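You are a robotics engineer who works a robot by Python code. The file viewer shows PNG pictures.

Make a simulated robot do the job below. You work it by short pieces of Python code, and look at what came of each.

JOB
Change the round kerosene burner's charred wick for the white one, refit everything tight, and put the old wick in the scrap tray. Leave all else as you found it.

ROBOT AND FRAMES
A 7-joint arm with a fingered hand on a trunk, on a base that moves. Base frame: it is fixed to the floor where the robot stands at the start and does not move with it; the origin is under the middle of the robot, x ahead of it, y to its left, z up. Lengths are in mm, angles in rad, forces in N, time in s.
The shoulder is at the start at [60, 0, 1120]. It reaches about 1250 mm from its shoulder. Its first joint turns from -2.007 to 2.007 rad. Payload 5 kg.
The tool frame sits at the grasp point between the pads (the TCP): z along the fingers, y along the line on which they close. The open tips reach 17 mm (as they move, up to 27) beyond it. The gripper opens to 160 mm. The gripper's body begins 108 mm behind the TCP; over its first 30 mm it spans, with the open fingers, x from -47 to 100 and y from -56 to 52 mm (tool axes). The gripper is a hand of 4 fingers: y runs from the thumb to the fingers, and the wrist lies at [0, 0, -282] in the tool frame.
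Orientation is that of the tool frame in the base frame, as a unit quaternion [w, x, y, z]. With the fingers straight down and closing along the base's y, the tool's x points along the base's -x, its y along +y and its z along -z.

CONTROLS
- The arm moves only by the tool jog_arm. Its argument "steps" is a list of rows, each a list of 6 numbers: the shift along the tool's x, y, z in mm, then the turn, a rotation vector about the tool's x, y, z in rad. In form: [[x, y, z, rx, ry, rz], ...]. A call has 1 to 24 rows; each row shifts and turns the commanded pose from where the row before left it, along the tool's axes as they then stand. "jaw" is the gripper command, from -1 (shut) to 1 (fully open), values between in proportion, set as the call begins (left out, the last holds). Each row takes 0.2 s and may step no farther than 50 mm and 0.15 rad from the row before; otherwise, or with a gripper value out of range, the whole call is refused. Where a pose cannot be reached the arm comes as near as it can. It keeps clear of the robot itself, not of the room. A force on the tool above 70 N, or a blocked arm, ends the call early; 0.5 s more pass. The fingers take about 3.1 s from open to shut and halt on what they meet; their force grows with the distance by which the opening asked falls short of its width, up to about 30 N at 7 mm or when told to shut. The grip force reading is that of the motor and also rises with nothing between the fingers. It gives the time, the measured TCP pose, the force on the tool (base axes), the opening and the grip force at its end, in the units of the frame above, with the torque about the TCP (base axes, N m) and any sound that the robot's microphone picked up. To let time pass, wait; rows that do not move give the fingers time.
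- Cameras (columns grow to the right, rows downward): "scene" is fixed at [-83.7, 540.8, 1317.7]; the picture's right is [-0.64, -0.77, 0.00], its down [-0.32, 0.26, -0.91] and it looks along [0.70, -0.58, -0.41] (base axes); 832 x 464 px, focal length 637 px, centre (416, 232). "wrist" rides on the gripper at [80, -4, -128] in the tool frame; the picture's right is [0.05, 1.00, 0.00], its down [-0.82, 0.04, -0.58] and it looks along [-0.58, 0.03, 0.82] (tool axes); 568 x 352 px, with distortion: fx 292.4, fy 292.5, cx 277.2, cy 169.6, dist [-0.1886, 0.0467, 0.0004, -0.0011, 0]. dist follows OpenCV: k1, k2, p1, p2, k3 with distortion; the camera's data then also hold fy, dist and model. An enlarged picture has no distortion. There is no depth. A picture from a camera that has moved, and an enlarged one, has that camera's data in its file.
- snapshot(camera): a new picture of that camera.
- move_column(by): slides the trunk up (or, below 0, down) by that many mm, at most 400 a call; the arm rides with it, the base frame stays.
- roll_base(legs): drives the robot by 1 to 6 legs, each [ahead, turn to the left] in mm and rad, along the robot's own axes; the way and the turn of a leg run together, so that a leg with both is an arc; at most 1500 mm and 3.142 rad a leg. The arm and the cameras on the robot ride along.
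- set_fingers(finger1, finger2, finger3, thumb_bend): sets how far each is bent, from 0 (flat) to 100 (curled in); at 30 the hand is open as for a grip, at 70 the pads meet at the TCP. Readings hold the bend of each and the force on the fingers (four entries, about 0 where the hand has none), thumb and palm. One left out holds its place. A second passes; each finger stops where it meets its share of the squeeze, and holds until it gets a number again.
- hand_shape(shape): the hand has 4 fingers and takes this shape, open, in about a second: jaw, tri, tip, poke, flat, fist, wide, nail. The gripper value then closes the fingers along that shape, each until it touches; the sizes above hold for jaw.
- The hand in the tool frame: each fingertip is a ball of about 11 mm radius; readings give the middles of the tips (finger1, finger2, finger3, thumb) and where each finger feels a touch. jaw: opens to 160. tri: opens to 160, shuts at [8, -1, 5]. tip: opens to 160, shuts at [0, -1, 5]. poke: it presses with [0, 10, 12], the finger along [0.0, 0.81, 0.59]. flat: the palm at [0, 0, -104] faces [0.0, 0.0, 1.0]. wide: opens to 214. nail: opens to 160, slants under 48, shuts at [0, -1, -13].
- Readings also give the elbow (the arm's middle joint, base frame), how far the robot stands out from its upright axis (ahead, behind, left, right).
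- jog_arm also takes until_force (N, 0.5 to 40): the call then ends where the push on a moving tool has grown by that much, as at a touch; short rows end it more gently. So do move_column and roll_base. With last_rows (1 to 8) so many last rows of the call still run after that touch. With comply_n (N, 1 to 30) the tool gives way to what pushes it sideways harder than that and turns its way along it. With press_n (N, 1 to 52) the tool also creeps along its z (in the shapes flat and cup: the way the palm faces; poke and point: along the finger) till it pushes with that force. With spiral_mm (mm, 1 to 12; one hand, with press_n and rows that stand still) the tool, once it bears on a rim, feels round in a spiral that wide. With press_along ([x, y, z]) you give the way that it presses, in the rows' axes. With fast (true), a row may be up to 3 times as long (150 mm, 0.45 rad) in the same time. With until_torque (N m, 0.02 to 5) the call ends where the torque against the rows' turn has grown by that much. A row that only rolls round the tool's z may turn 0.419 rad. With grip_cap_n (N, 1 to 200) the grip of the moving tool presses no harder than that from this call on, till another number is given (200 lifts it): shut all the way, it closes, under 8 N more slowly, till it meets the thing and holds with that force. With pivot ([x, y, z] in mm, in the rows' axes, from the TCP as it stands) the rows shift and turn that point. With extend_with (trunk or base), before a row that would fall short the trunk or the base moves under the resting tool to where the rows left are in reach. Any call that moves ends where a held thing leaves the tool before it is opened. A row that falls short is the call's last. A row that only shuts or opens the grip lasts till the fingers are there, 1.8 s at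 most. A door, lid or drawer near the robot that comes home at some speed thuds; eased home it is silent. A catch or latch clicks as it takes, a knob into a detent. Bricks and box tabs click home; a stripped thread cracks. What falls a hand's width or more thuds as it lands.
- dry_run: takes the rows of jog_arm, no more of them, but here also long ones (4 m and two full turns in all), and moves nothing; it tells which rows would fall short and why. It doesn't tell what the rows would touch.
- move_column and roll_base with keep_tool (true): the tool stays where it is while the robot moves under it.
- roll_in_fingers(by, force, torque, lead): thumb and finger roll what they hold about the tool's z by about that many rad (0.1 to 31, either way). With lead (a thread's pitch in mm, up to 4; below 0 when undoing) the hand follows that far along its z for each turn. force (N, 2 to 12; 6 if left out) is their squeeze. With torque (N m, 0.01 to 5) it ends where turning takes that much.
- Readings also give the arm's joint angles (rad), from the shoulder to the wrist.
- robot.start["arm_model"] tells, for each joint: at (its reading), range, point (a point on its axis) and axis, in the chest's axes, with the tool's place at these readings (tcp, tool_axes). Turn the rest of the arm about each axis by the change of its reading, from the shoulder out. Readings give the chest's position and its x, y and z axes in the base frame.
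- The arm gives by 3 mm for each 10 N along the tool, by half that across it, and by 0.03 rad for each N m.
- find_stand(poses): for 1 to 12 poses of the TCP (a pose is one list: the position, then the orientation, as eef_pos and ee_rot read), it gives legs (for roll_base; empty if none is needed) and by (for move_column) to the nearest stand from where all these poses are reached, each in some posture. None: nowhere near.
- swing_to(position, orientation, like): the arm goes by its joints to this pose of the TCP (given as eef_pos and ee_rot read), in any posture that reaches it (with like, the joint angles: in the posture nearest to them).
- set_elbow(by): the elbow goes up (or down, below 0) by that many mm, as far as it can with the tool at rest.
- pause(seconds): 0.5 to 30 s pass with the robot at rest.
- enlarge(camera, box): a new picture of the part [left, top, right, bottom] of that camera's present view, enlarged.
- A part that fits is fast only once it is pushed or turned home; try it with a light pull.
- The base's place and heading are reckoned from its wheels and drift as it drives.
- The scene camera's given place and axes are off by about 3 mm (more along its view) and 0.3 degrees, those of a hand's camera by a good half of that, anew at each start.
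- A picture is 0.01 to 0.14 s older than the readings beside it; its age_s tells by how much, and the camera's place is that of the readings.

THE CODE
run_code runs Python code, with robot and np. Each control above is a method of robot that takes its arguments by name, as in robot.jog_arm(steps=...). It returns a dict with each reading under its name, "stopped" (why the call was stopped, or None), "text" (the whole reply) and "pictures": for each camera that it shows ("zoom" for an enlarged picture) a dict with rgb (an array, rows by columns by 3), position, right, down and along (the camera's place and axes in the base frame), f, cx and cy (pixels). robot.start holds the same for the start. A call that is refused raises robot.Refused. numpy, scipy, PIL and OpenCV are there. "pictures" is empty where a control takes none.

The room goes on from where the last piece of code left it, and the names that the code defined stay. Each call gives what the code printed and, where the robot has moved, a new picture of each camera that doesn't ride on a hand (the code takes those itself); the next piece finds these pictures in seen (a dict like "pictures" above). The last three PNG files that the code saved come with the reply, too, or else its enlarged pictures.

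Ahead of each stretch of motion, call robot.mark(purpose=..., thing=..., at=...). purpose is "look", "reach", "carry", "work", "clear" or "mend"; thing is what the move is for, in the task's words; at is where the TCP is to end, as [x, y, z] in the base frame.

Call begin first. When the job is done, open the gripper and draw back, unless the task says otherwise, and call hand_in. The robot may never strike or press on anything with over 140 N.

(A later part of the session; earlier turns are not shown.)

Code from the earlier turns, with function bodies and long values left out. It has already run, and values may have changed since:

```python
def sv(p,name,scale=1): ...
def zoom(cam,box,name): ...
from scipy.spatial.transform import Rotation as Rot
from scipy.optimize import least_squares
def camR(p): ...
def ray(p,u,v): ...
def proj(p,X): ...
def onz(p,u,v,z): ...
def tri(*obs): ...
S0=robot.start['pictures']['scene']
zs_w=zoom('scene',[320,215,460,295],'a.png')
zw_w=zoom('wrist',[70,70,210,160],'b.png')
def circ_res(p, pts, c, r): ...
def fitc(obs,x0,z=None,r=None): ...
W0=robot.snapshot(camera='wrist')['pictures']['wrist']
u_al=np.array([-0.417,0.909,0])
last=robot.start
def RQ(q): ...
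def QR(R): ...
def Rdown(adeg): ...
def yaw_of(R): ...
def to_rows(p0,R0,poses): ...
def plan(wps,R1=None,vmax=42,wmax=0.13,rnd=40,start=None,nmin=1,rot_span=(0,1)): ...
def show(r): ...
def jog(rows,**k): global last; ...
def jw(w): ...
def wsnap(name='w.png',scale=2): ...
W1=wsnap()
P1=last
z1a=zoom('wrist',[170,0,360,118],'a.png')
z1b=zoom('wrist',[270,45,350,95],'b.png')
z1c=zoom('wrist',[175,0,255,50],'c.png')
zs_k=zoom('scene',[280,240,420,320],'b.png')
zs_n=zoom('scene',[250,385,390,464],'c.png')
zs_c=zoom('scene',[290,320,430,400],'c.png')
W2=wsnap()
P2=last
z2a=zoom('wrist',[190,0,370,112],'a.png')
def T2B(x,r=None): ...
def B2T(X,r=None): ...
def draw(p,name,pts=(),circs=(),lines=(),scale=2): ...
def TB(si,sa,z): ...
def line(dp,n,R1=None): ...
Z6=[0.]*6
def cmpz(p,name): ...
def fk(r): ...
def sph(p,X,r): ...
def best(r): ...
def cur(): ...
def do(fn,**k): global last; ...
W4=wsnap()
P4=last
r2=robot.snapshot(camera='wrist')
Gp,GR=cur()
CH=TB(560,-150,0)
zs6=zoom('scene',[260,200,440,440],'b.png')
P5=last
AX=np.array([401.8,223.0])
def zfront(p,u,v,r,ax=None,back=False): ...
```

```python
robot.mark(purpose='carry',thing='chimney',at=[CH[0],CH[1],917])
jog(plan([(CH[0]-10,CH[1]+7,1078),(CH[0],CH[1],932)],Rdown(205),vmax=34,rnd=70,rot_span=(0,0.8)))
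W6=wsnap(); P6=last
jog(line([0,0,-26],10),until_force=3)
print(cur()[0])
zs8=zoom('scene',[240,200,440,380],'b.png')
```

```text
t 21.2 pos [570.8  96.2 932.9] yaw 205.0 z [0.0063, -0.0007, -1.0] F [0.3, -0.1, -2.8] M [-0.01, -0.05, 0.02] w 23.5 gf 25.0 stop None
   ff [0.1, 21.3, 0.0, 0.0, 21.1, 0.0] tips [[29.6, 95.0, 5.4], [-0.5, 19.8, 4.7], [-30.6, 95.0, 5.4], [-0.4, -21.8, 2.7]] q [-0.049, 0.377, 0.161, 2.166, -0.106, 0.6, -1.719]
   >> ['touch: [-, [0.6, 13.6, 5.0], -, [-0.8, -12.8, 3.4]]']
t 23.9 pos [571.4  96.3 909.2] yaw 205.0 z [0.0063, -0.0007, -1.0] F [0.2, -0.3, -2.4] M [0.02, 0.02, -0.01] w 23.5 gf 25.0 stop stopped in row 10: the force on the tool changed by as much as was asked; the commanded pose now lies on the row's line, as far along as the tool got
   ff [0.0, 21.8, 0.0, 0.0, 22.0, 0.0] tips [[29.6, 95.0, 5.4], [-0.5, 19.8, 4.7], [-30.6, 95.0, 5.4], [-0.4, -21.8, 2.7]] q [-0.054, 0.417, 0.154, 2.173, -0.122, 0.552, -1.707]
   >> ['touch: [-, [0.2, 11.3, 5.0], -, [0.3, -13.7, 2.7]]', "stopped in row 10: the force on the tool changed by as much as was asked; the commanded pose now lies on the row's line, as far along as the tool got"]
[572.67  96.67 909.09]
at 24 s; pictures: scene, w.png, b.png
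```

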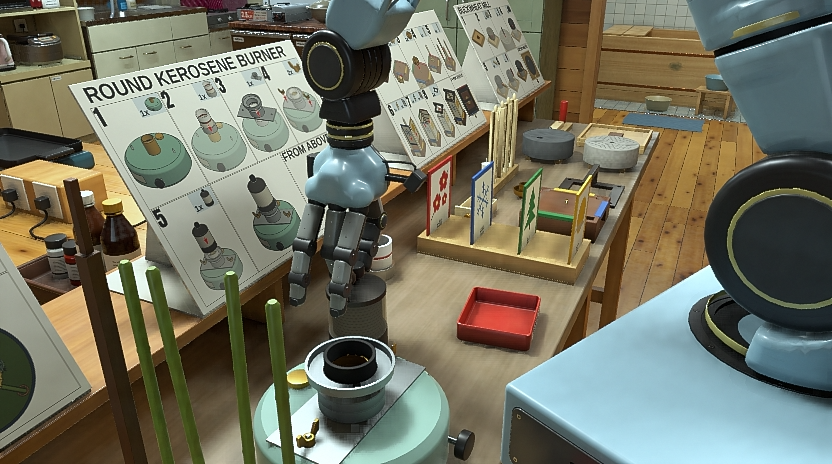

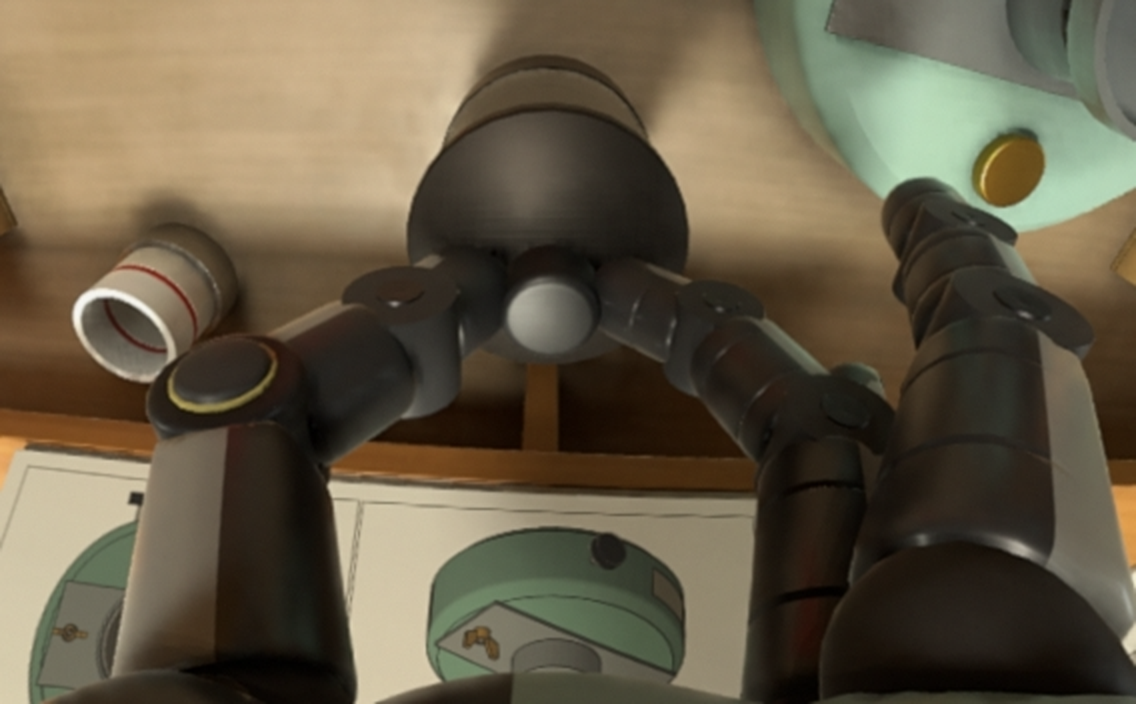

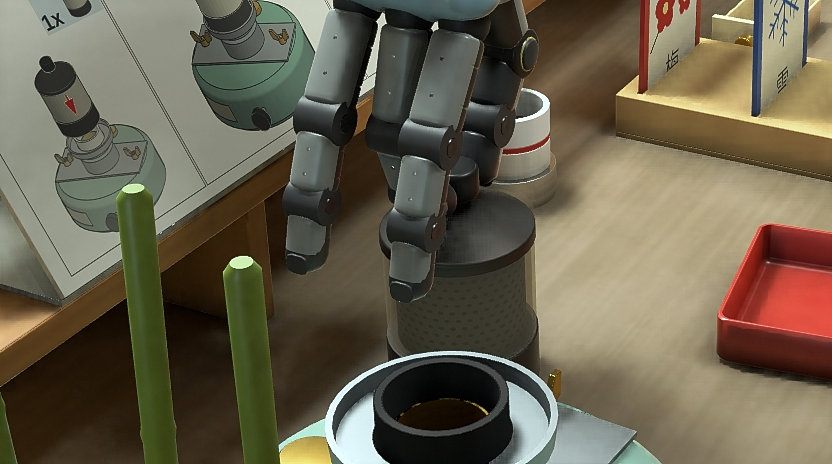

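```python
P7=last; CHp,CHR=cur()
z7w=zoom('wrist',[15,105,135,215],'a.png'); sv(z7w,'a.png',2)
W7=wsnap(None)
robot.mark(purpose='clear',thing='chimney',at=[CH[0],CH[1],975])
jog([[0,0,0.6,0,0,0],Z6,Z6,Z6],jaw=jw(48))
```

```text
t 25.8 pos [571.8  96.  907.6] yaw 205.0 z [0.0063, -0.0007, -1.0] F [0.6, -0.4, -0.3] M [0.04, 0.02, -0.01] w 46.7 gf 0.1 stop None
   ff [0.0, 0.1, 0.0, 0.0, 0.0, 0.0] tips [[29.8, 125.1, -15.2], [0.1, 33.0, 7.4], [-29.4, 124.2, -13.6], [0.2, -37.3, 4.4]] q [-0.056, 0.421, 0.154, 2.175, -0.124, 0.548, -1.705]
   >> ['mean force: [-0.33, -0.32, 0.03]']
at 26 s; pictures: scene, a.png
```

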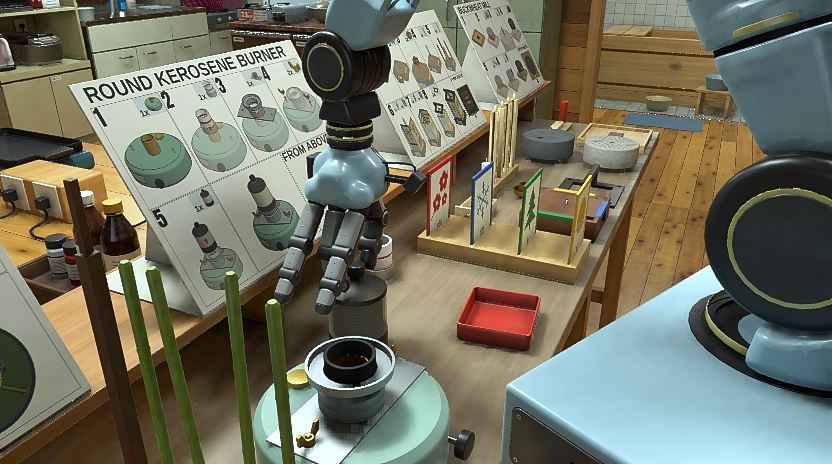

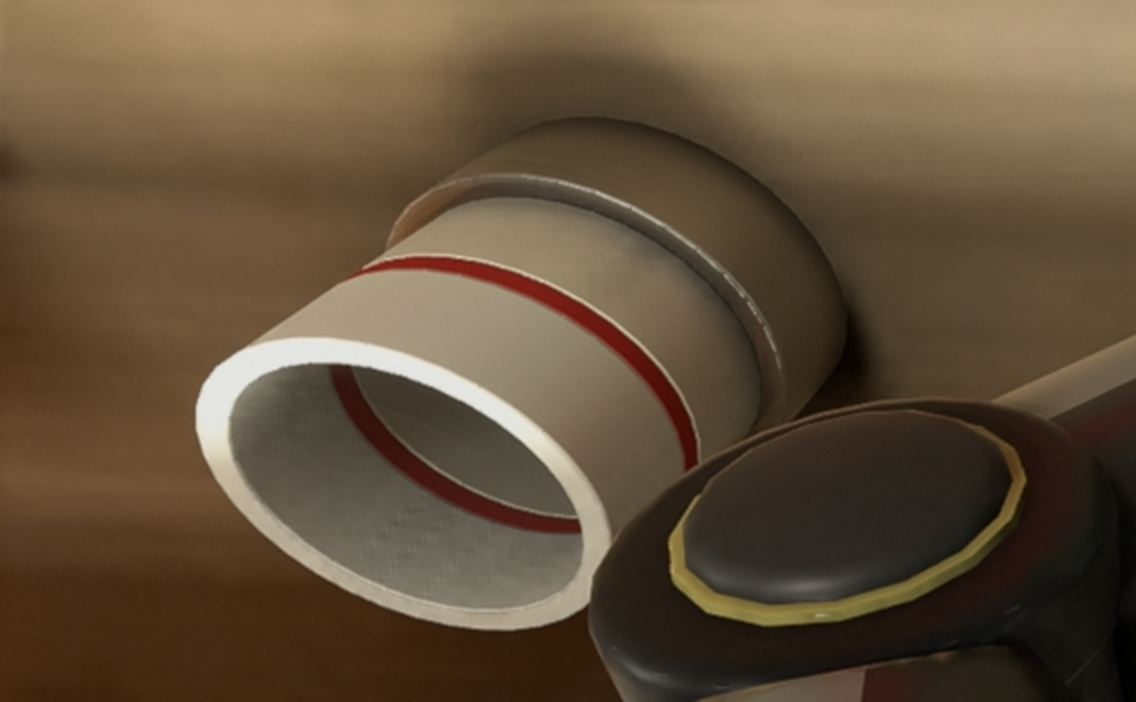

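```python
CT=np.array([81.1,-4.9,-128.6]); CRt=np.array([[0.0529,0.9986,-0.0006],[-0.8159,0.043,-0.5766],[-0.5758,0.031,0.817]])
WT=dict(W0); WT.update(position=CT,right=CRt[0],down=CRt[1],along=CRt[2])
def onx(u,v,x):
    o,d=ray(WT,u/2,v/2); return o+d*(x-o[0])/d[0]
for nm,dip,pip,tip in [('160',(178,283),(157,384),(0.6,-91.8,4.3)),('78',(296,291),(138,395),(0,-51.6,4.7)),('51',(340,292),(172,386),(0,-38.3,3.8)),('24',(399,292),(222,372),(0,-21.8,2.7)),('8',(427,295),(248,368),(0,-15,3))]:
    print('thumb',nm,'tip',tip,'dip',onx(*dip,12.5),'pip',onx(*pip,15))
for nm,dip,pip,tip in [('45',(757,305),(874,416),(0,30.4,6.4)),('24',(718,299),(846,408),(0,19.8,4.7))]:
    print('f2',nm,'tip',tip,'dip',onx(*dip,12),'pip',onx(*pip,13))
for nm,dip,pip,tip in [('160',(975,216),(1020,300),(30,90,6.5)),('78',(864,198),(998,292),(30,50,5)),('51',(812,188),(962,281),(30,36,6))]:
    print('f1',nm,'tip',tip,'dip',onx(*dip,42),'pip',onx(*pip,43))
for nm,dip,pip,tip in [('tip45',(1078,249),(1078,326),(30,124.5,-15)),('tip24',(968,219),(1022,303),(30,95,5.4))]:
    print('f1',nm,'tip',tip,'dip',onx(*dip,42),'pip',onx(*pip,43))
zn=zoom('scene',[285,410,333,458],'a.png')
W8=wsnap()
```

```text
thumb 160 tip (0.6, -91.8, 4.3) dip [ 12.5  -92.38 -14.41] pip [ 15.   -73.56 -54.25]
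thumb 78 tip (0, -51.6, 4.7) dip [ 12.5  -60.68 -16.45] pip [ 15.   -75.62 -57.54]
thumb 51 tip (0, -38.3, 3.8) dip [ 12.5  -50.16 -16.22] pip [ 15.   -70.26 -54.51]
thumb 24 tip (0, -21.8, 2.7) dip [ 12.5  -36.57 -15.28] pip [ 15.   -62.41 -49.76]
thumb 8 tip (0, -15, 3) dip [ 12.5  -29.97 -16.11] pip [ 15.   -57.85 -48.19]
f2 45 tip (0, 30.4, 6.4) dip [ 12.    47.22 -12.8 ] pip [ 13.    59.15 -52.55]
f2 24 tip (0, 19.8, 4.7) dip [ 12.    37.92 -11.  ] pip [ 13.    54.07 -50.41]
f1 160 tip (30, 90, 6.5) dip [ 42.    91.04 -18.55] pip [ 43.    72.23 -57.96]
f1 78 tip (30, 50, 5) dip [ 42.    63.83 -15.59] pip [ 43.    69.2  -55.87]
f1 51 tip (30, 36, 6) dip [ 42.    52.66 -12.69] pip [ 43.    63.71 -53.11]
f1 tip45 tip (30, 124.5, -15) dip [ 42.   110.34 -30.9 ] pip [ 43.    78.63 -64.85]
f1 tip24 tip (30, 95, 5.4) dip [ 42.    87.37 -21.04] pip [ 43.    71.91 -58.91]
at 26 s; pictures: a.png, w.png
```

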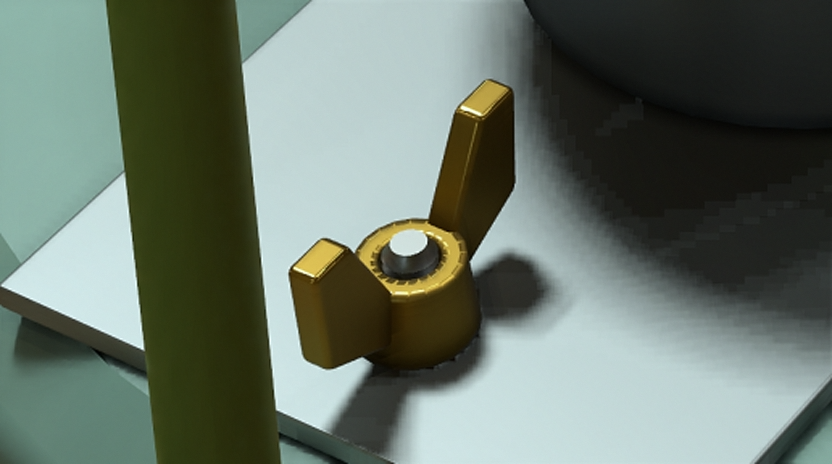

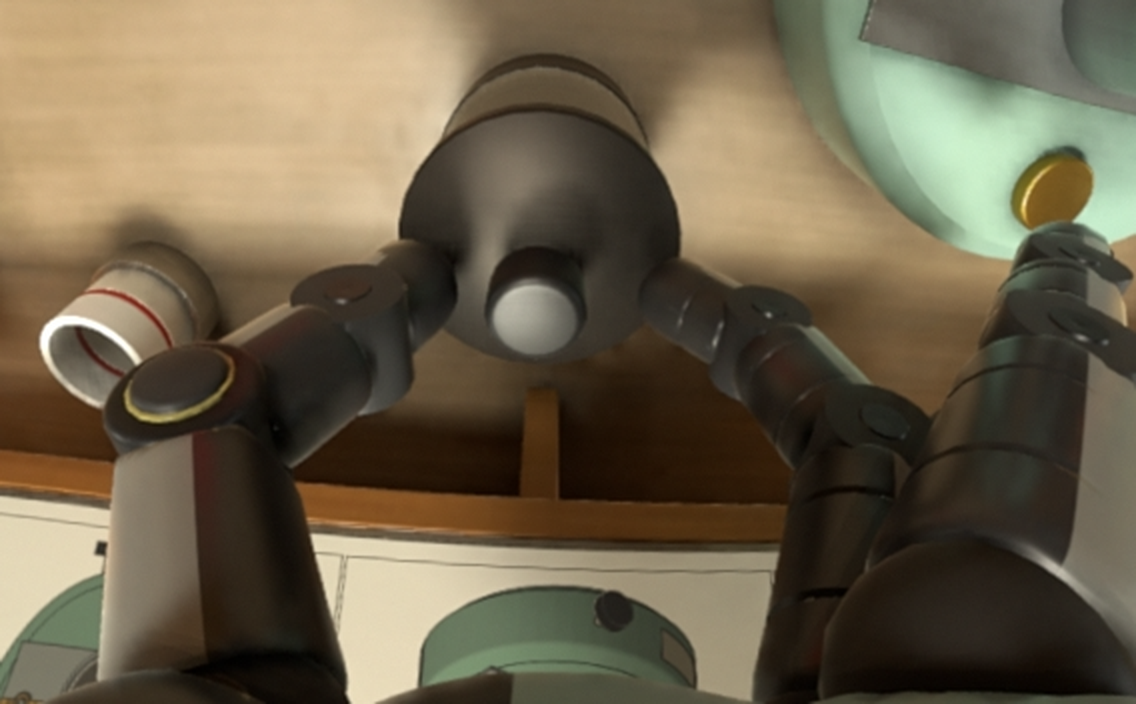

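```python
N1=np.array([374.6,297.6]); N2=np.array([429.0,148.7])
def seq(poses,start=None):
    p,R=start or cur(); return to_rows(p,R,poses)
for N in (N2,N1):
    ps=[(np.array([CH[0],CH[1],970.]),Rdown(205)),(np.r_[N,950],Rdown(250)),(np.r_[N,872],Rdown(255))]+[(np.r_[N,872],Rdown(a)) for a in range(270,341,10)]
    print(robot.dry_run(steps=seq(ps))['text'])
print(last['bend'], P5['bend'])
print('filler',onz(W8,1052/2,192/2,858),onz(S0,297,377,858))
print('robot corner',[onz(S0,505,385,z) for z in (900,950,1000,1050)])
```

```text
every row is in reach
fingertips at the last pose, as now bent (base frame): [[414.0, 21.0, 889.0], [417.0, 116.0, 867.0], [358.0, 42.0, 888.0], [441.0, 183.0, 870.0]]
every row is in reach
fingertips at the last pose, as now bent (base frame): [[360.0, 170.0, 889.0], [363.0, 265.0, 867.0], [304.0, 191.0, 888.0], [387.0, 332.0, 870.0]]
[1.0, 58.0, 2.0, 58.0] [27.0, 66.0, 27.0, 64.0]
filler [470.85 247.17 858.  ] [471.94 257.29 858.  ]
robot corner [array([270.59, 124.01, 900.  ]), array([228.18, 173.9 , 950.  ]), array([ 185.77,  223.79, 1000.  ]), array([ 143.36,  273.69, 1050.  ])]
at 26 s; pictures: scene
```

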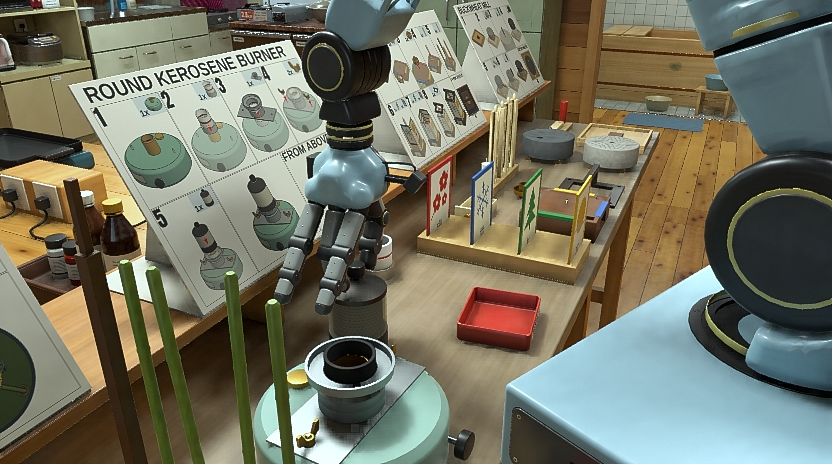

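```python
OBS={}  # name -> list of (view key, pic, u, v)
def ob(name,key,p,u,v): OBS.setdefault(name,[]).append((key,p,u,v))
ob('stud1','S',zs_n,346.5,294.5); ob('stud1','W1',z1b,252,234)
ob('w1o','S',zs_n,292,304); ob('w1o','W1',z1b,306,287.5)
ob('cA','S',zs_n,99,319); ob('cA','W1',z1a,369,315)
ob('knob','S',zs_k,389,103); ob('knob','W1',z1a,238.5,258)
ob('w2o','S',zs_c,612,143); ob('w2o','W1',z1c,170,7.5); ob('w2o','W2',z2a,38,35)
ob('stud2','W1',z1c,243,50.5); ob('stud2','W2',z2a,83,63.5)
ob('cD','W1',z1c,90,174); ob('cD','W8',W8,861/2,39/2); ob('cD','W6',W6,827/2,31/2)
ob('rk0','S',zs_w,576,219); ob('rk0','W0',zw_w,80,199.5)
ob('rk1','S',zs_w,576,126); ob('rk1','W0',zw_w,33.5,231.5)
ob('BL','S',S0,203,316); ob('BL','W0',W0,436,39); ob('BL','W2',W2,379/2,448/2)
def adj(p,d):
    # d: shift (3, camera axes, mm), turn (3, camera axes, rad)
    C=camR(p); q=dict(p); q['position']=np.array(p['position'])+C.T@d[:3]; C2=Rot.from_rotvec(d[3:]).as_matrix().T@C
    q['right'],q['down'],q['along']=C2; return q
def bundle(extra=None):
    global dS,dW,dV,PT
    names=list(OBS); keys=sorted({k for n in names for k,*_ in OBS[n] if k!='S'})
    X0=np.array([tri(*[(p,u,v) for k,p,u,v in OBS[n]])[0] for n in names])
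    def un(x): return x[:6],x[6:12],{k:x[12+6*i:18+6*i] for i,k in enumerate(keys)},x[12+6*len(keys):].reshape(-1,3)
    def f(x):
        s,w,v,X=un(x); r=[s/np.array([3,3,4,.005,.005,.005]),w/np.array([1.2,1.2,2.5,.003,.003,.003])]
        for k in keys: r.append(v[k]/np.array([.6,.6,.6,.001,.001,.001]))
        for n,Xi in zip(names,X):
            for k,p,u,vv in OBS[n]:
                q=adj(p,s if k=='S' else w+v[k]); r.append((proj(q,Xi)[0]-[u,vv])/(1.0 if p['f']>700 else 0.8))
        if extra: r.append(extra(dict(zip(names,X))))
        return np.concatenate(r)
    x0=np.r_[np.zeros(12+6*len(keys)),X0.ravel()]
    sc=np.r_[np.tile([1,1,1,.001,.001,.001],2+len(keys)),np.ones(X0.size)]
    s=least_squares(f,x0,x_scale=sc,loss='soft_l1',f_scale=2); dS,dW,dV,X=un(s.x); PT=dict(zip(names,X))
    print('cost',s.cost,'dS',dS[:3],dS[3:]*1e3,'dW',dW[:3],dW[3:]*1e3)
    for n in names: print(' ',n,PT[n])
bundle(lambda P: np.array([(P['stud1'][2]-P['stud2'][2])/.2,(P['w1o'][2]-P['w2o'][2])/.2,(P['cA'][2]-P['cD'][2])/.2,(P['knob'][2]-1032)/2.5]))
def SC(p): return adj(p,dS)
def WC(p): return adj(p,dW)
AX=(PT['stud1'][:2]+PT['stud2'][:2])/2; print('AX',AX,np.linalg.norm(PT['stud1']-PT['stud2']))
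zs9=zoom('scene',[285,325,425,405],'b.png')
```

```text
cost 5.5328691770419605 dS [1.62 0.42 1.29] [2.75 3.57 1.66] dW [0.37 0.84 1.04] [-1.19  0.6  -2.29]
  stud1 [373.77 296.43 864.3 ]
  w1o [368.89 309.34 872.98]
  cA [407.14 327.19 853.7 ]
  knob [ 401.04  223.18 1031.35]
  w2o [434.29 137.87 872.96]
  stud2 [429.11 150.57 864.3 ]
  cD [474.72 149.96 853.68]
  rk0 [ 752.92 -169.97  782.36]
  rk1 [ 752.17 -169.5   816.56]
  BL [576.76 312.46 915.87]
AX [401.44 223.5 ] 156.00968987873424
at 26 s; pictures: b.png
```

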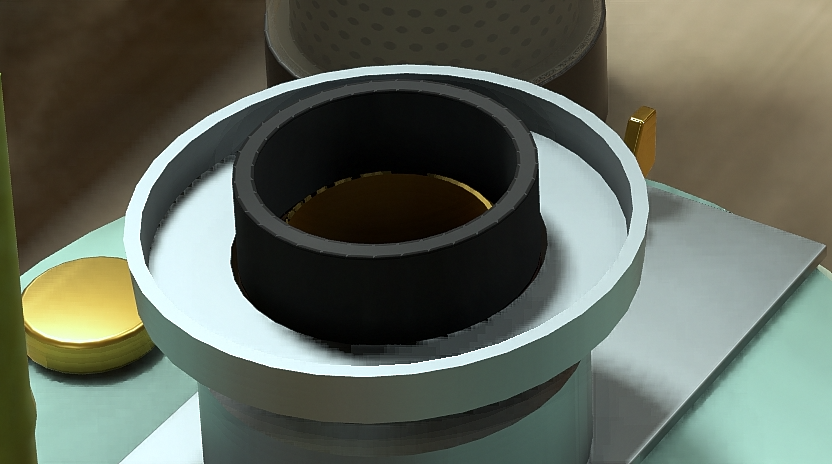

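```python
def fitax(p,pts,z0,r0):
    # centre on the vertical plane through AX across the view: free lateral offset, z, r
    o=np.array(p['position'])[:2]; d=(AX-o)/np.linalg.norm(AX-o); l=np.array([-d[1],d[0]])
    s=least_squares(lambda x: circ_res(p,np.array(pts,float),[*(AX+l*x[0]),x[1]],x[2]),[0,z0,r0],diff_step=1e-4,x_scale=1.)
    return s.x,np.round(s.fun,1)
q=SC(zs9)
print('collar out',fitax(q,[(123.5,235),(410,65),(648,210),(375,377),(200,113),(580,104),(200,338),(560,329)],903,48))
print('collar in',fitax(q,[(139,235),(410,73),(633,210),(375,365)],903,46))
print('collar bottom z',zfront(q,390,423,49),'wick top',fitax(q,[(232,180),(400,80),(538,160),(380,257)],918,28))
print('wick in',fitax(q,[(251,178),(400,90),(519,160),(380,244)],918,24))
print('floor z',zfront(q,390,346,29.5),'tube top back',zfront(q,400,172,23,back=True))
print('neck dia',(591-199)/q['f']*np.dot(np.r_[AX,870]-q['position'],q['along']))
for (u,v),(uu,vv) in [((273,302),(858,212)),((231,275),(812,262))]:
    o,d=ray(SC(S0),u,v); b=onz(WC(W4),uu/2,vv/2,812); t=np.dot(b[:2]-o[:2],d[:2])/np.dot(d[:2],d[:2]); print('stick',b,o+t*d, b@u_al,(o+t*d)@u_al)
draw(q,'b.png',circs=[[*AX,906,49],[*AX,921,28]],scale=1.5)
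```

```text
collar out (array([  0.13, 906.15,  49.08]), array([-1.9, -1.9, -1.3,  1.7,  5.2, -0.6, -2. ,  2.4]))
collar in (array([  0.08, 905.92,  45.95]), array([ 0.1, -0.1,  0.1, -0.1]))
collar bottom z 895.6267143383154 wick top (array([  0.02, 916.  ,  28.32]), array([ 0.1, -0.2,  0.1, -0.2]))
wick in (array([  0.04, 916.17,  24.77]), array([ 0.3, -0.5,  0.3, -0.5]))
floor z 897.3307446718395 tube top back 898.2813973598561
neck dia 74.94903406764044
stick [264.7  379.07 812.  ] [ 261.83  373.1  1099.14] 234.19770310240582 229.96615407970666
stick [305.27 398.53 812.  ] [ 299.53  384.3  1108.13] 234.96658909927748 224.42157053535004
at 26 s; pictures: b.png
```

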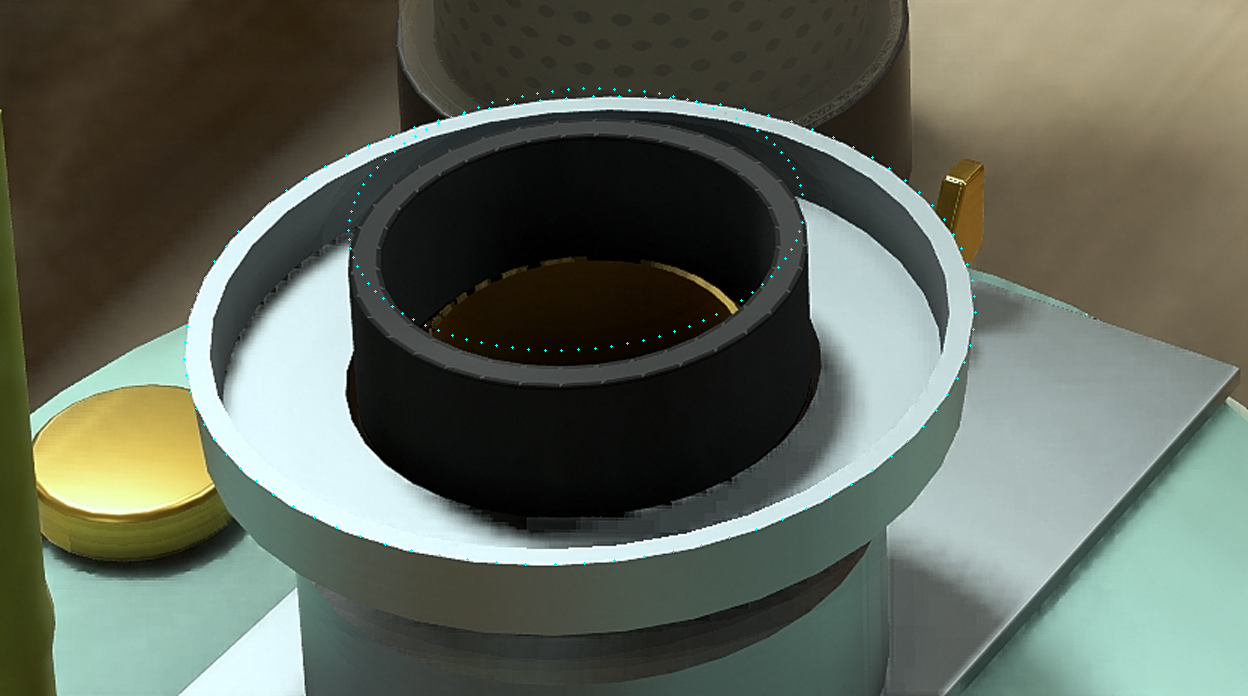

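```python
N1=PT['stud1'][:2].copy(); N2=PT['stud2'][:2].copy(); ZP=853.7
robot.mark(purpose='reach',thing='right wing nut',at=[N2[0],N2[1],872])
jog(plan([(CHp[0],CHp[1],962),(N2[0]+12,N2[1]-6,962),(N2[0],N2[1],925)],Rdown(284),vmax=30,rnd=35,rot_span=(0.15,0.85)),jaw=jw(40))
W9=wsnap(); P9=last
def zat(X,half,name,cam='wrist',scale=2,W=None):
    p=robot.snapshot(camera=cam)['pictures'][cam] if W is None else W
    u,v=proj(SC(p) if cam=='scene' else WC(p),X)[0]; H,Wd=p['rgb'].shape[:2]; hv=half*H/Wd
    u=np.clip(u,half,Wd-half); v=np.clip(v,hv,H-hv)
    z=robot.enlarge(camera=cam,box=[int(round(u-half)),int(round(v-hv)),int(round(u+half)),int(round(v+hv))])['pictures']['zoom']
    if name: sv(z,name,scale if cam=='wrist' else 1)
    return z
z9=zat(np.r_[N2,864],50,'a.png',W=W9)
```

```text
t 29.7 pos [428.7 150.7 926.5] yaw 283.8 z [-0.006, 0.0021, -1.0] F [0.5, -0.6, 1.4] M [-0.02, 0.0, -0.03] w 40.4 gf 0.0 stop None
   ff [0.0, 0.0, 0.1, 0.1, 0.1, 0.0] tips [[29.4, 122.6, -14.0], [-0.5, 29.6, 5.9], [-30.6, 125.4, -14.7], [-0.1, -32.1, 4.8]] q [0.089, 0.246, 0.513, 2.449, -0.248, 0.494, -2.754]
at 30 s; pictures: scene, w.png, a.png
```

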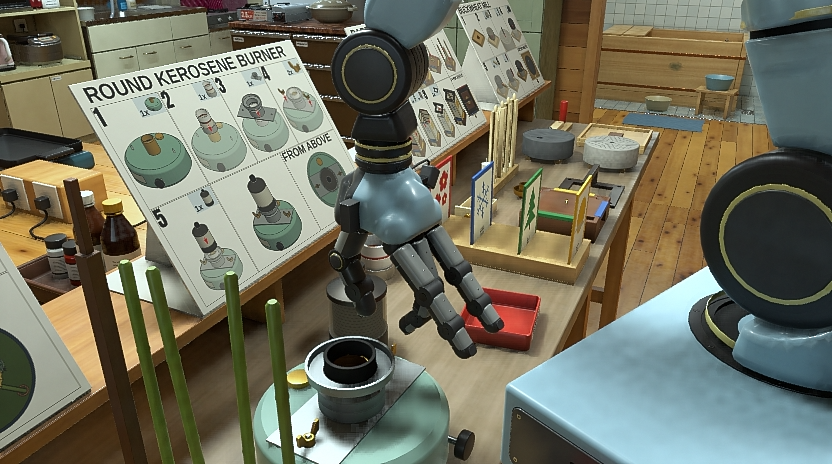

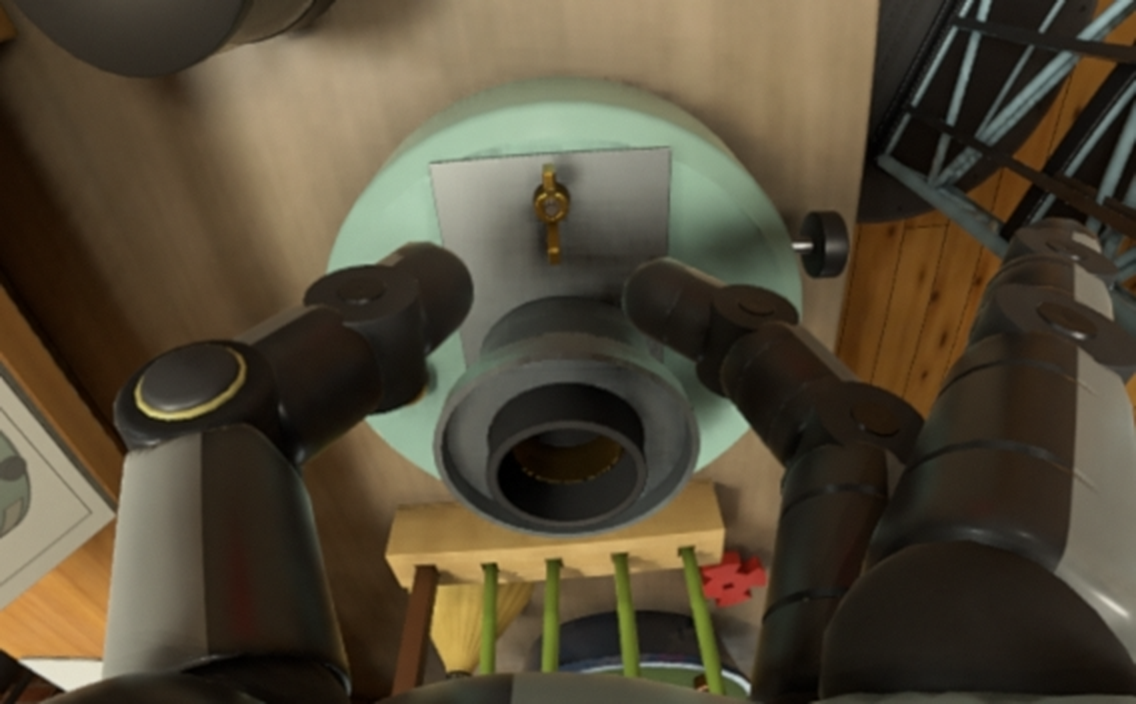

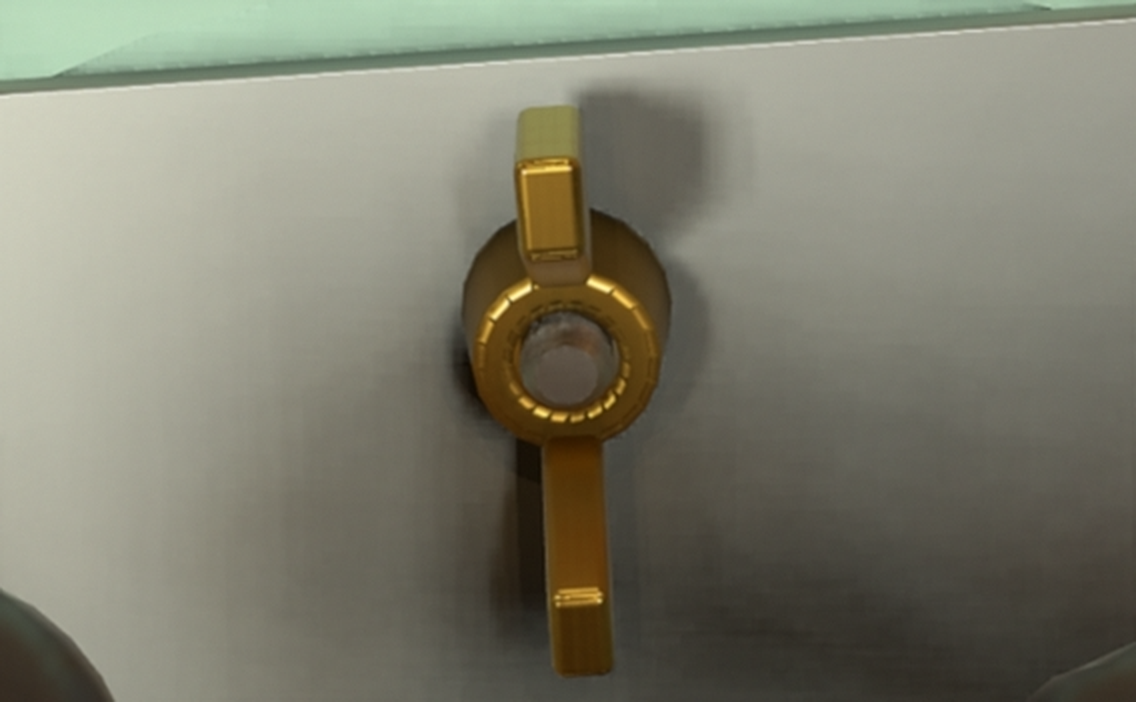

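```python
ob('stud2','W9',z9,283,186.5); ob('w2o','W9',z9,274.5,104)
zc9=zoom('wrist',[200,50,350,143],'b.png')
print(proj(zc9,onz(W9,430/2,161/2,853.7)),proj(zc9,onz(W9,670/2,146/2,853.7)))
ob('cD','W9',W9,215,80.5); ob('cC','W9',W9,335,73); ob('cC','S',zs_c,797,272)
EX=lambda P: np.array([(P['stud1'][2]-P['stud2'][2])/.2,(P['w1o'][2]-P['w2o'][2])/.2,(P['cA'][2]-P['cD'][2])/.2,(P['cA'][2]-P['cC'][2])/.2,(P['knob'][2]-1032)/2.5])
bundle(EX)
print('direct',onz(WC(z9),283,186.5,PT['stud2'][2]),B2T(onz(WC(z9),283,186.5,PT['stud2'][2])))
N1=PT['stud1'][:2].copy(); N2=PT['stud2'][:2].copy(); AX=(N1+N2)/2
R=Rdown(284); tgt=np.r_[N2,877]+R[:,1]*1.0
jog(plan([tgt],R,vmax=20),jaw=jw(32))
jog(line([0,0,-10],8),until_force=2)
print(cur()[0])
W10=wsnap(); P10=last
z10=zat(np.r_[N2,864],60,'a.png',W=W10)
```

```text
[[ 64.91 120.19]] [[503.64  91.73]]
cost 7.50715010395225 dS [ 1.74 -0.07  1.51] [2.17 3.32 0.94] dW [0.51 0.76 1.37] [-0.86  0.63 -2.59]
  stud1 [373.62 296.38 864.51]
  w1o [368.77 309.27 873.12]
  cA [407.32 326.99 853.41]
  knob [ 400.89  223.27 1031.52]
  w2o [434.1  137.99 873.11]
  stud2 [429.03 150.84 864.56]
  cD [474.67 150.04 853.38]
  rk0 [ 752.84 -169.7   782.24]
  rk1 [ 752.09 -169.2   816.45]
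  BL [576.65 312.48 915.74]
  cC [395.31 119.77 853.38]
direct [429.08 151.05 864.56] [-0.03 -0.78 61.93]
t 30.9 pos [427.  151.2 876.8] yaw 284.0 z [0.0053, 0.0035, -1.0] F [0.1, 0.1, 0.3] M [0.01, 0.0, 0.04] w 30.8 gf 0.1 stop None
   ff [0.1, 0.0, 0.0, 0.1, 0.0, 0.1] tips [[30.3, 123.7, -13.7], [-0.5, 25.7, 5.8], [-30.8, 122.0, -12.2], [-0.5, -28.3, 3.8]] q [-0.016, 0.354, 0.408, 2.475, -0.4, 0.361, -2.606]
t 32.7 pos [429.4 150.4 871.8] yaw 284.0 z [0.0053, 0.0035, -1.0] F [0.7, -0.4, 1.8] M [0.01, 0.03, 0.02] w 32.1 gf 0.0 stop stopped in row 7: the force on the tool changed by as much as was asked; the commanded pose now lies on the row's line, as far along as the tool got
   ff [0.0, 1.0, 0.0, 0.0, 0.0, 0.1] tips [[30.4, 125.4, -15.2], [-0.4, 26.6, 5.6], [-30.6, 122.3, -12.5], [-0.5, -28.3, 3.8]] q [-0.026, 0.367, 0.396, 2.473, -0.415, 0.349, -2.595]
   >> ['touch: [-, [-0.4, 25.3, 17.8], -, -]', "stopped in row 7: the force on the tool changed by as much as was asked; the commanded pose now lies on the row's line, as far along as the tool got"]
[429.53 150.82 871.35]
at 33 s; pictures: scene, b.png, w.png, a.png
```

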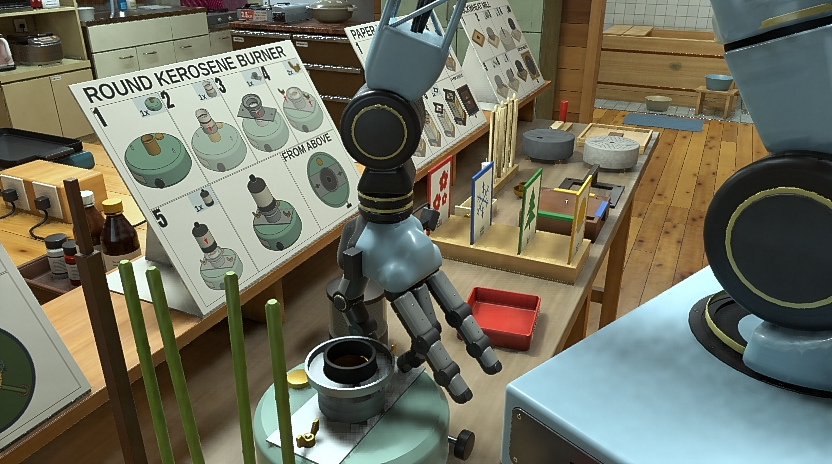

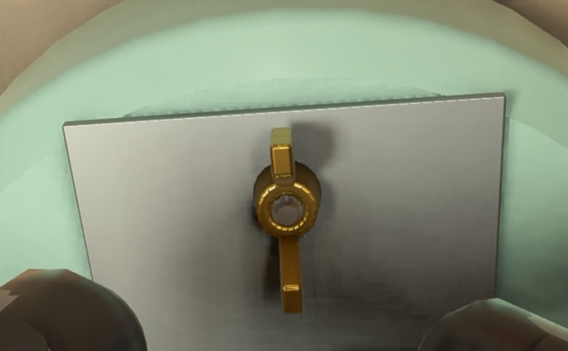

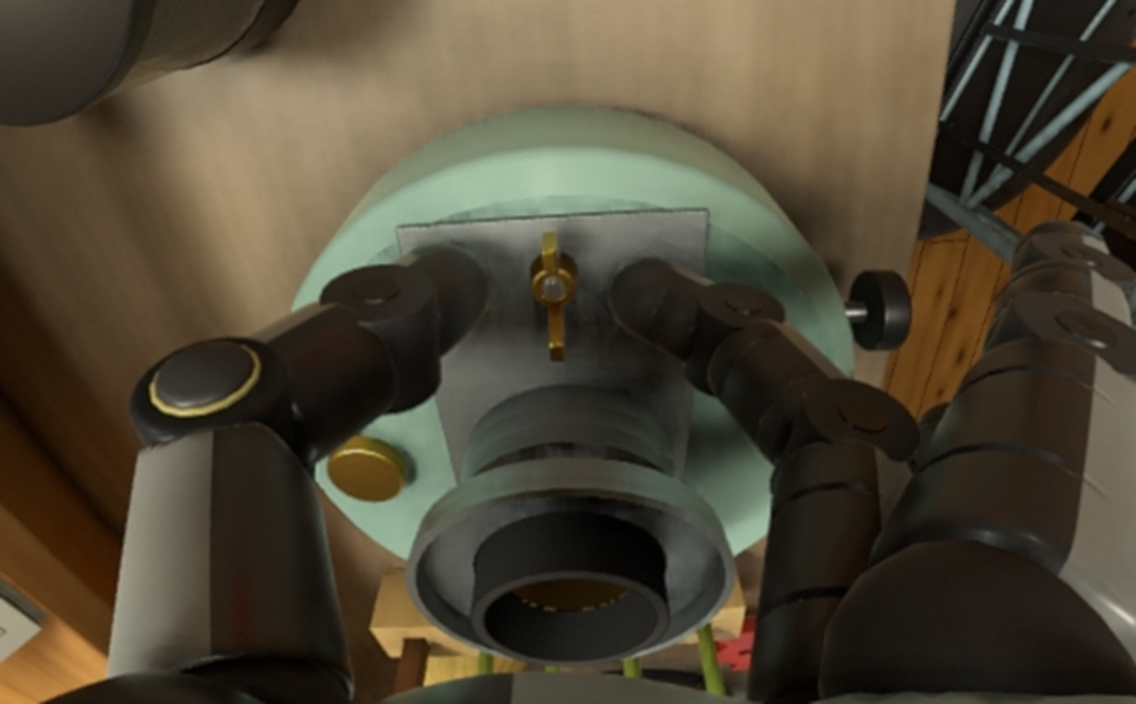

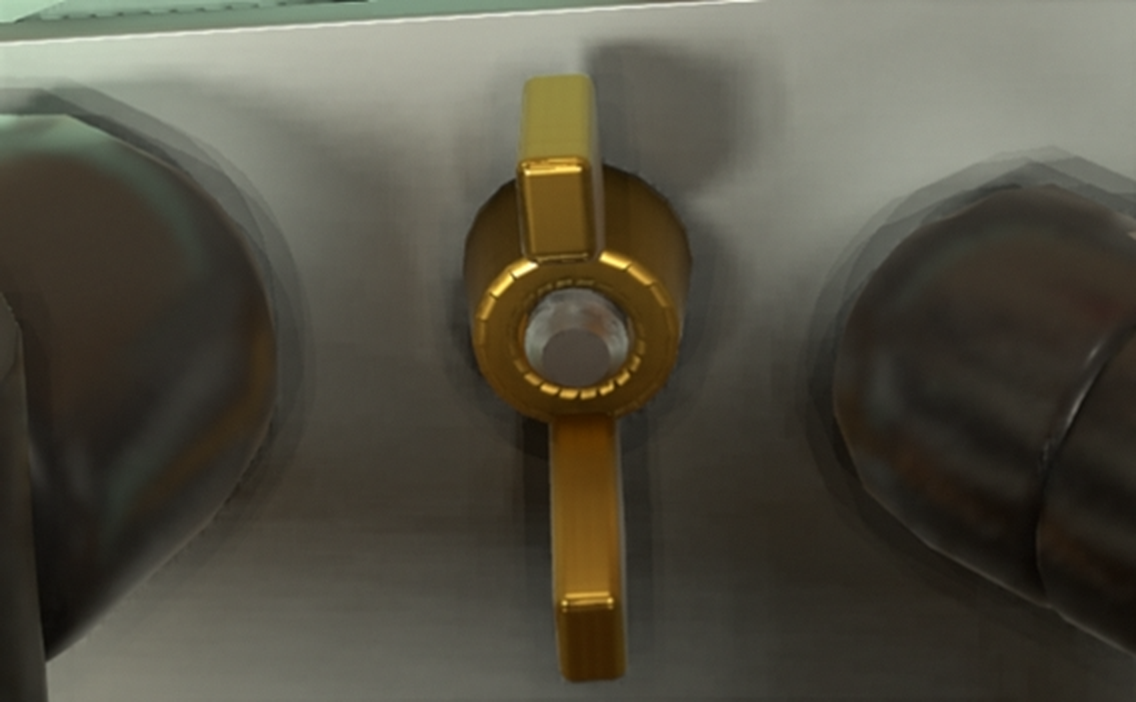

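```python
ZP=853.5
X=onz(WC(z10),576/2,358/2,864.55); p,R=cur(); print(X,(X-p)@R)
def tool_pt(z,u,v,ztool):
    # point in tool frame from a wrist (zoom) picture, given its tool z
    q=dict(z); q.update(position=CT,right=CRt[0],down=CRt[1],along=CRt[2]); q=adj(q,dW)
    return onz(q,u,v,ztool)
print(tool_pt(z10,288,179,p[2]-864.55))
d=tool_pt(z10,288,179,p[2]-864.55)
robot.mark(purpose='work',thing='right wing nut',at=[N2[0],N2[1],872])
jog([[d[0],d[1]+0.7,-0.6,0,0,0]],jaw=jw(20))
jog([Z6],jaw=-1,grip_cap_n=25)
W11=wsnap(None); z11=zat(np.r_[N2,864],60,'a.png',W=W11)
```

```text
[428.75 150.53 864.55] [0.11 0.86 6.79]
[-0.18 -0.09  6.8 ]
t 33.4 pos [429.3 149.6 872.4] yaw 283.8 z [0.0068, 0.0023, -1.0] F [-0.3, -0.6, -1.1] M [-0.01, 0.0, 0.01] w 23.1 gf 8.9 stop None
   ff [0.0, 0.1, 0.0, 0.1, 0.0, 0.0] tips [[30.2, 122.4, -14.2], [0.7, 17.3, 4.2], [-30.1, 122.7, -13.2], [0.3, -22.3, 3.7]] q [-0.023, 0.363, 0.398, 2.475, -0.414, 0.349, -2.597]
t 35.1 pos [428.6 148.4 873.1] yaw 283.8 z [0.0068, 0.0023, -1.0] F [2.5, -0.6, 2.1] M [0.01, -0.04, 0.03] w 8.1 gf 5.0 stop None
   ff [0.0, 1.9, 0.1, 0.0, 4.3, 0.0] tips [[29.9, 120.3, -10.0], [0.1, 14.6, 4.5], [-29.6, 119.1, -9.8], [0.3, -14.1, 4.2]] q [-0.021, 0.363, 0.4, 2.475, -0.412, 0.351, -2.599]
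   >> ['mean force: [0.88, 0.09, 0.51]', 'touch: [-, [0.1, 8.2, 10.9], -, [-1.9, -6.5, 10.9]]']
at 35 s; pictures: scene, a.png
```

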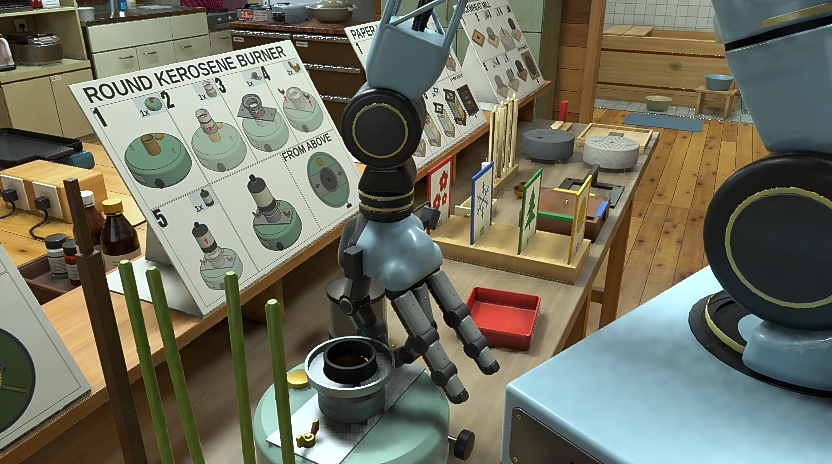

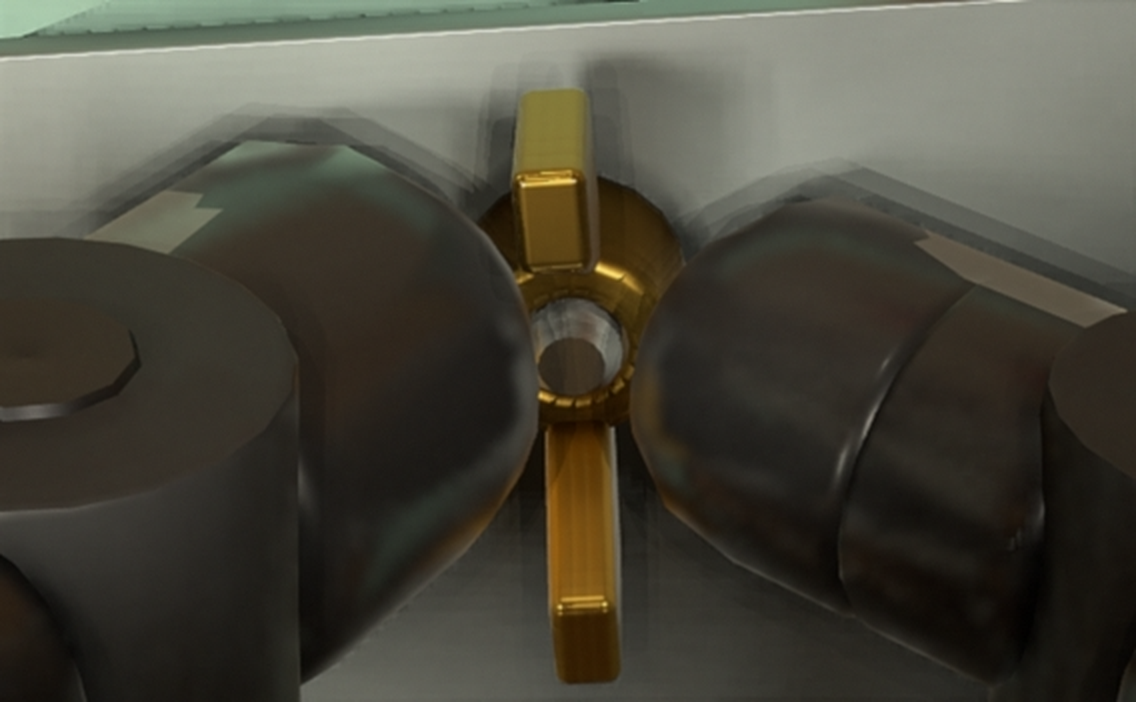

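```python
do('pause',seconds=0.8); print(last['bend'])
```

```text
t 35.9 pos [428.5 148.4 873.1] yaw 283.8 z [0.0068, 0.0023, -1.0] F [2.1, -0.3, 2.5] M [-0.03, -0.05, 0.0] w 8.7 gf 5.2 stop None
   ff [0.0, 1.9, 0.1, 0.0, 4.3, 0.0] tips [[29.9, 120.3, -10.0], [-0.2, 13.6, 5.7], [-29.8, 119.6, -10.0], [-0.4, -12.5, 3.0]] q [-0.021, 0.361, 0.4, 2.475, -0.412, 0.351, -2.599]
   >> ['mean force: [2.18, -0.18, 2.12]', 'touch: [-, [0.6, 8.4, 11.2], -, [-1.6, -6.2, 11.4]]']
[5.0, 68.0, 5.0, 69.0]
at 36 s; pictures: scene
```

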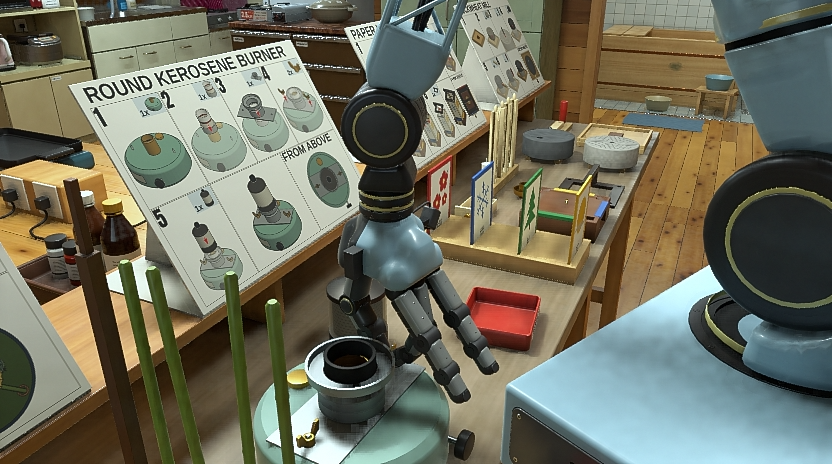

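```python
def turn(deg,n): return [[0,0,0,0,0,float(-np.radians(deg)/n)]]*n   # deg>0: anticlockwise seen from above
jog(turn(32,8),until_torque=0.15)
W11=wsnap(); z11=zat(np.r_[N2,864],60,'a.png',W=W11)
```

```text
t 38.0 pos [428.9 150.  873.6] yaw 315.9 z [0.0078, 0.0033, -1.0] F [0.5, 0.7, 4.0] M [0.04, 0.0, 0.01] w 8.0 gf 4.9 stop None
   ff [0.1, 2.7, 0.0, 0.0, 4.7, 0.0] tips [[29.9, 120.3, -10.0], [0.4, 14.1, 5.3], [-29.8, 119.6, -10.0], [-0.4, -12.5, 3.0]] q [0.215, 0.415, 0.668, 2.475, -0.681, 0.41, -2.899]
   >> ['touch: [-, [1.2, 7.2, 10.0], -, [-0.6, -5.2, 9.7]]']
at 38 s; pictures: scene, w.png, a.png
```

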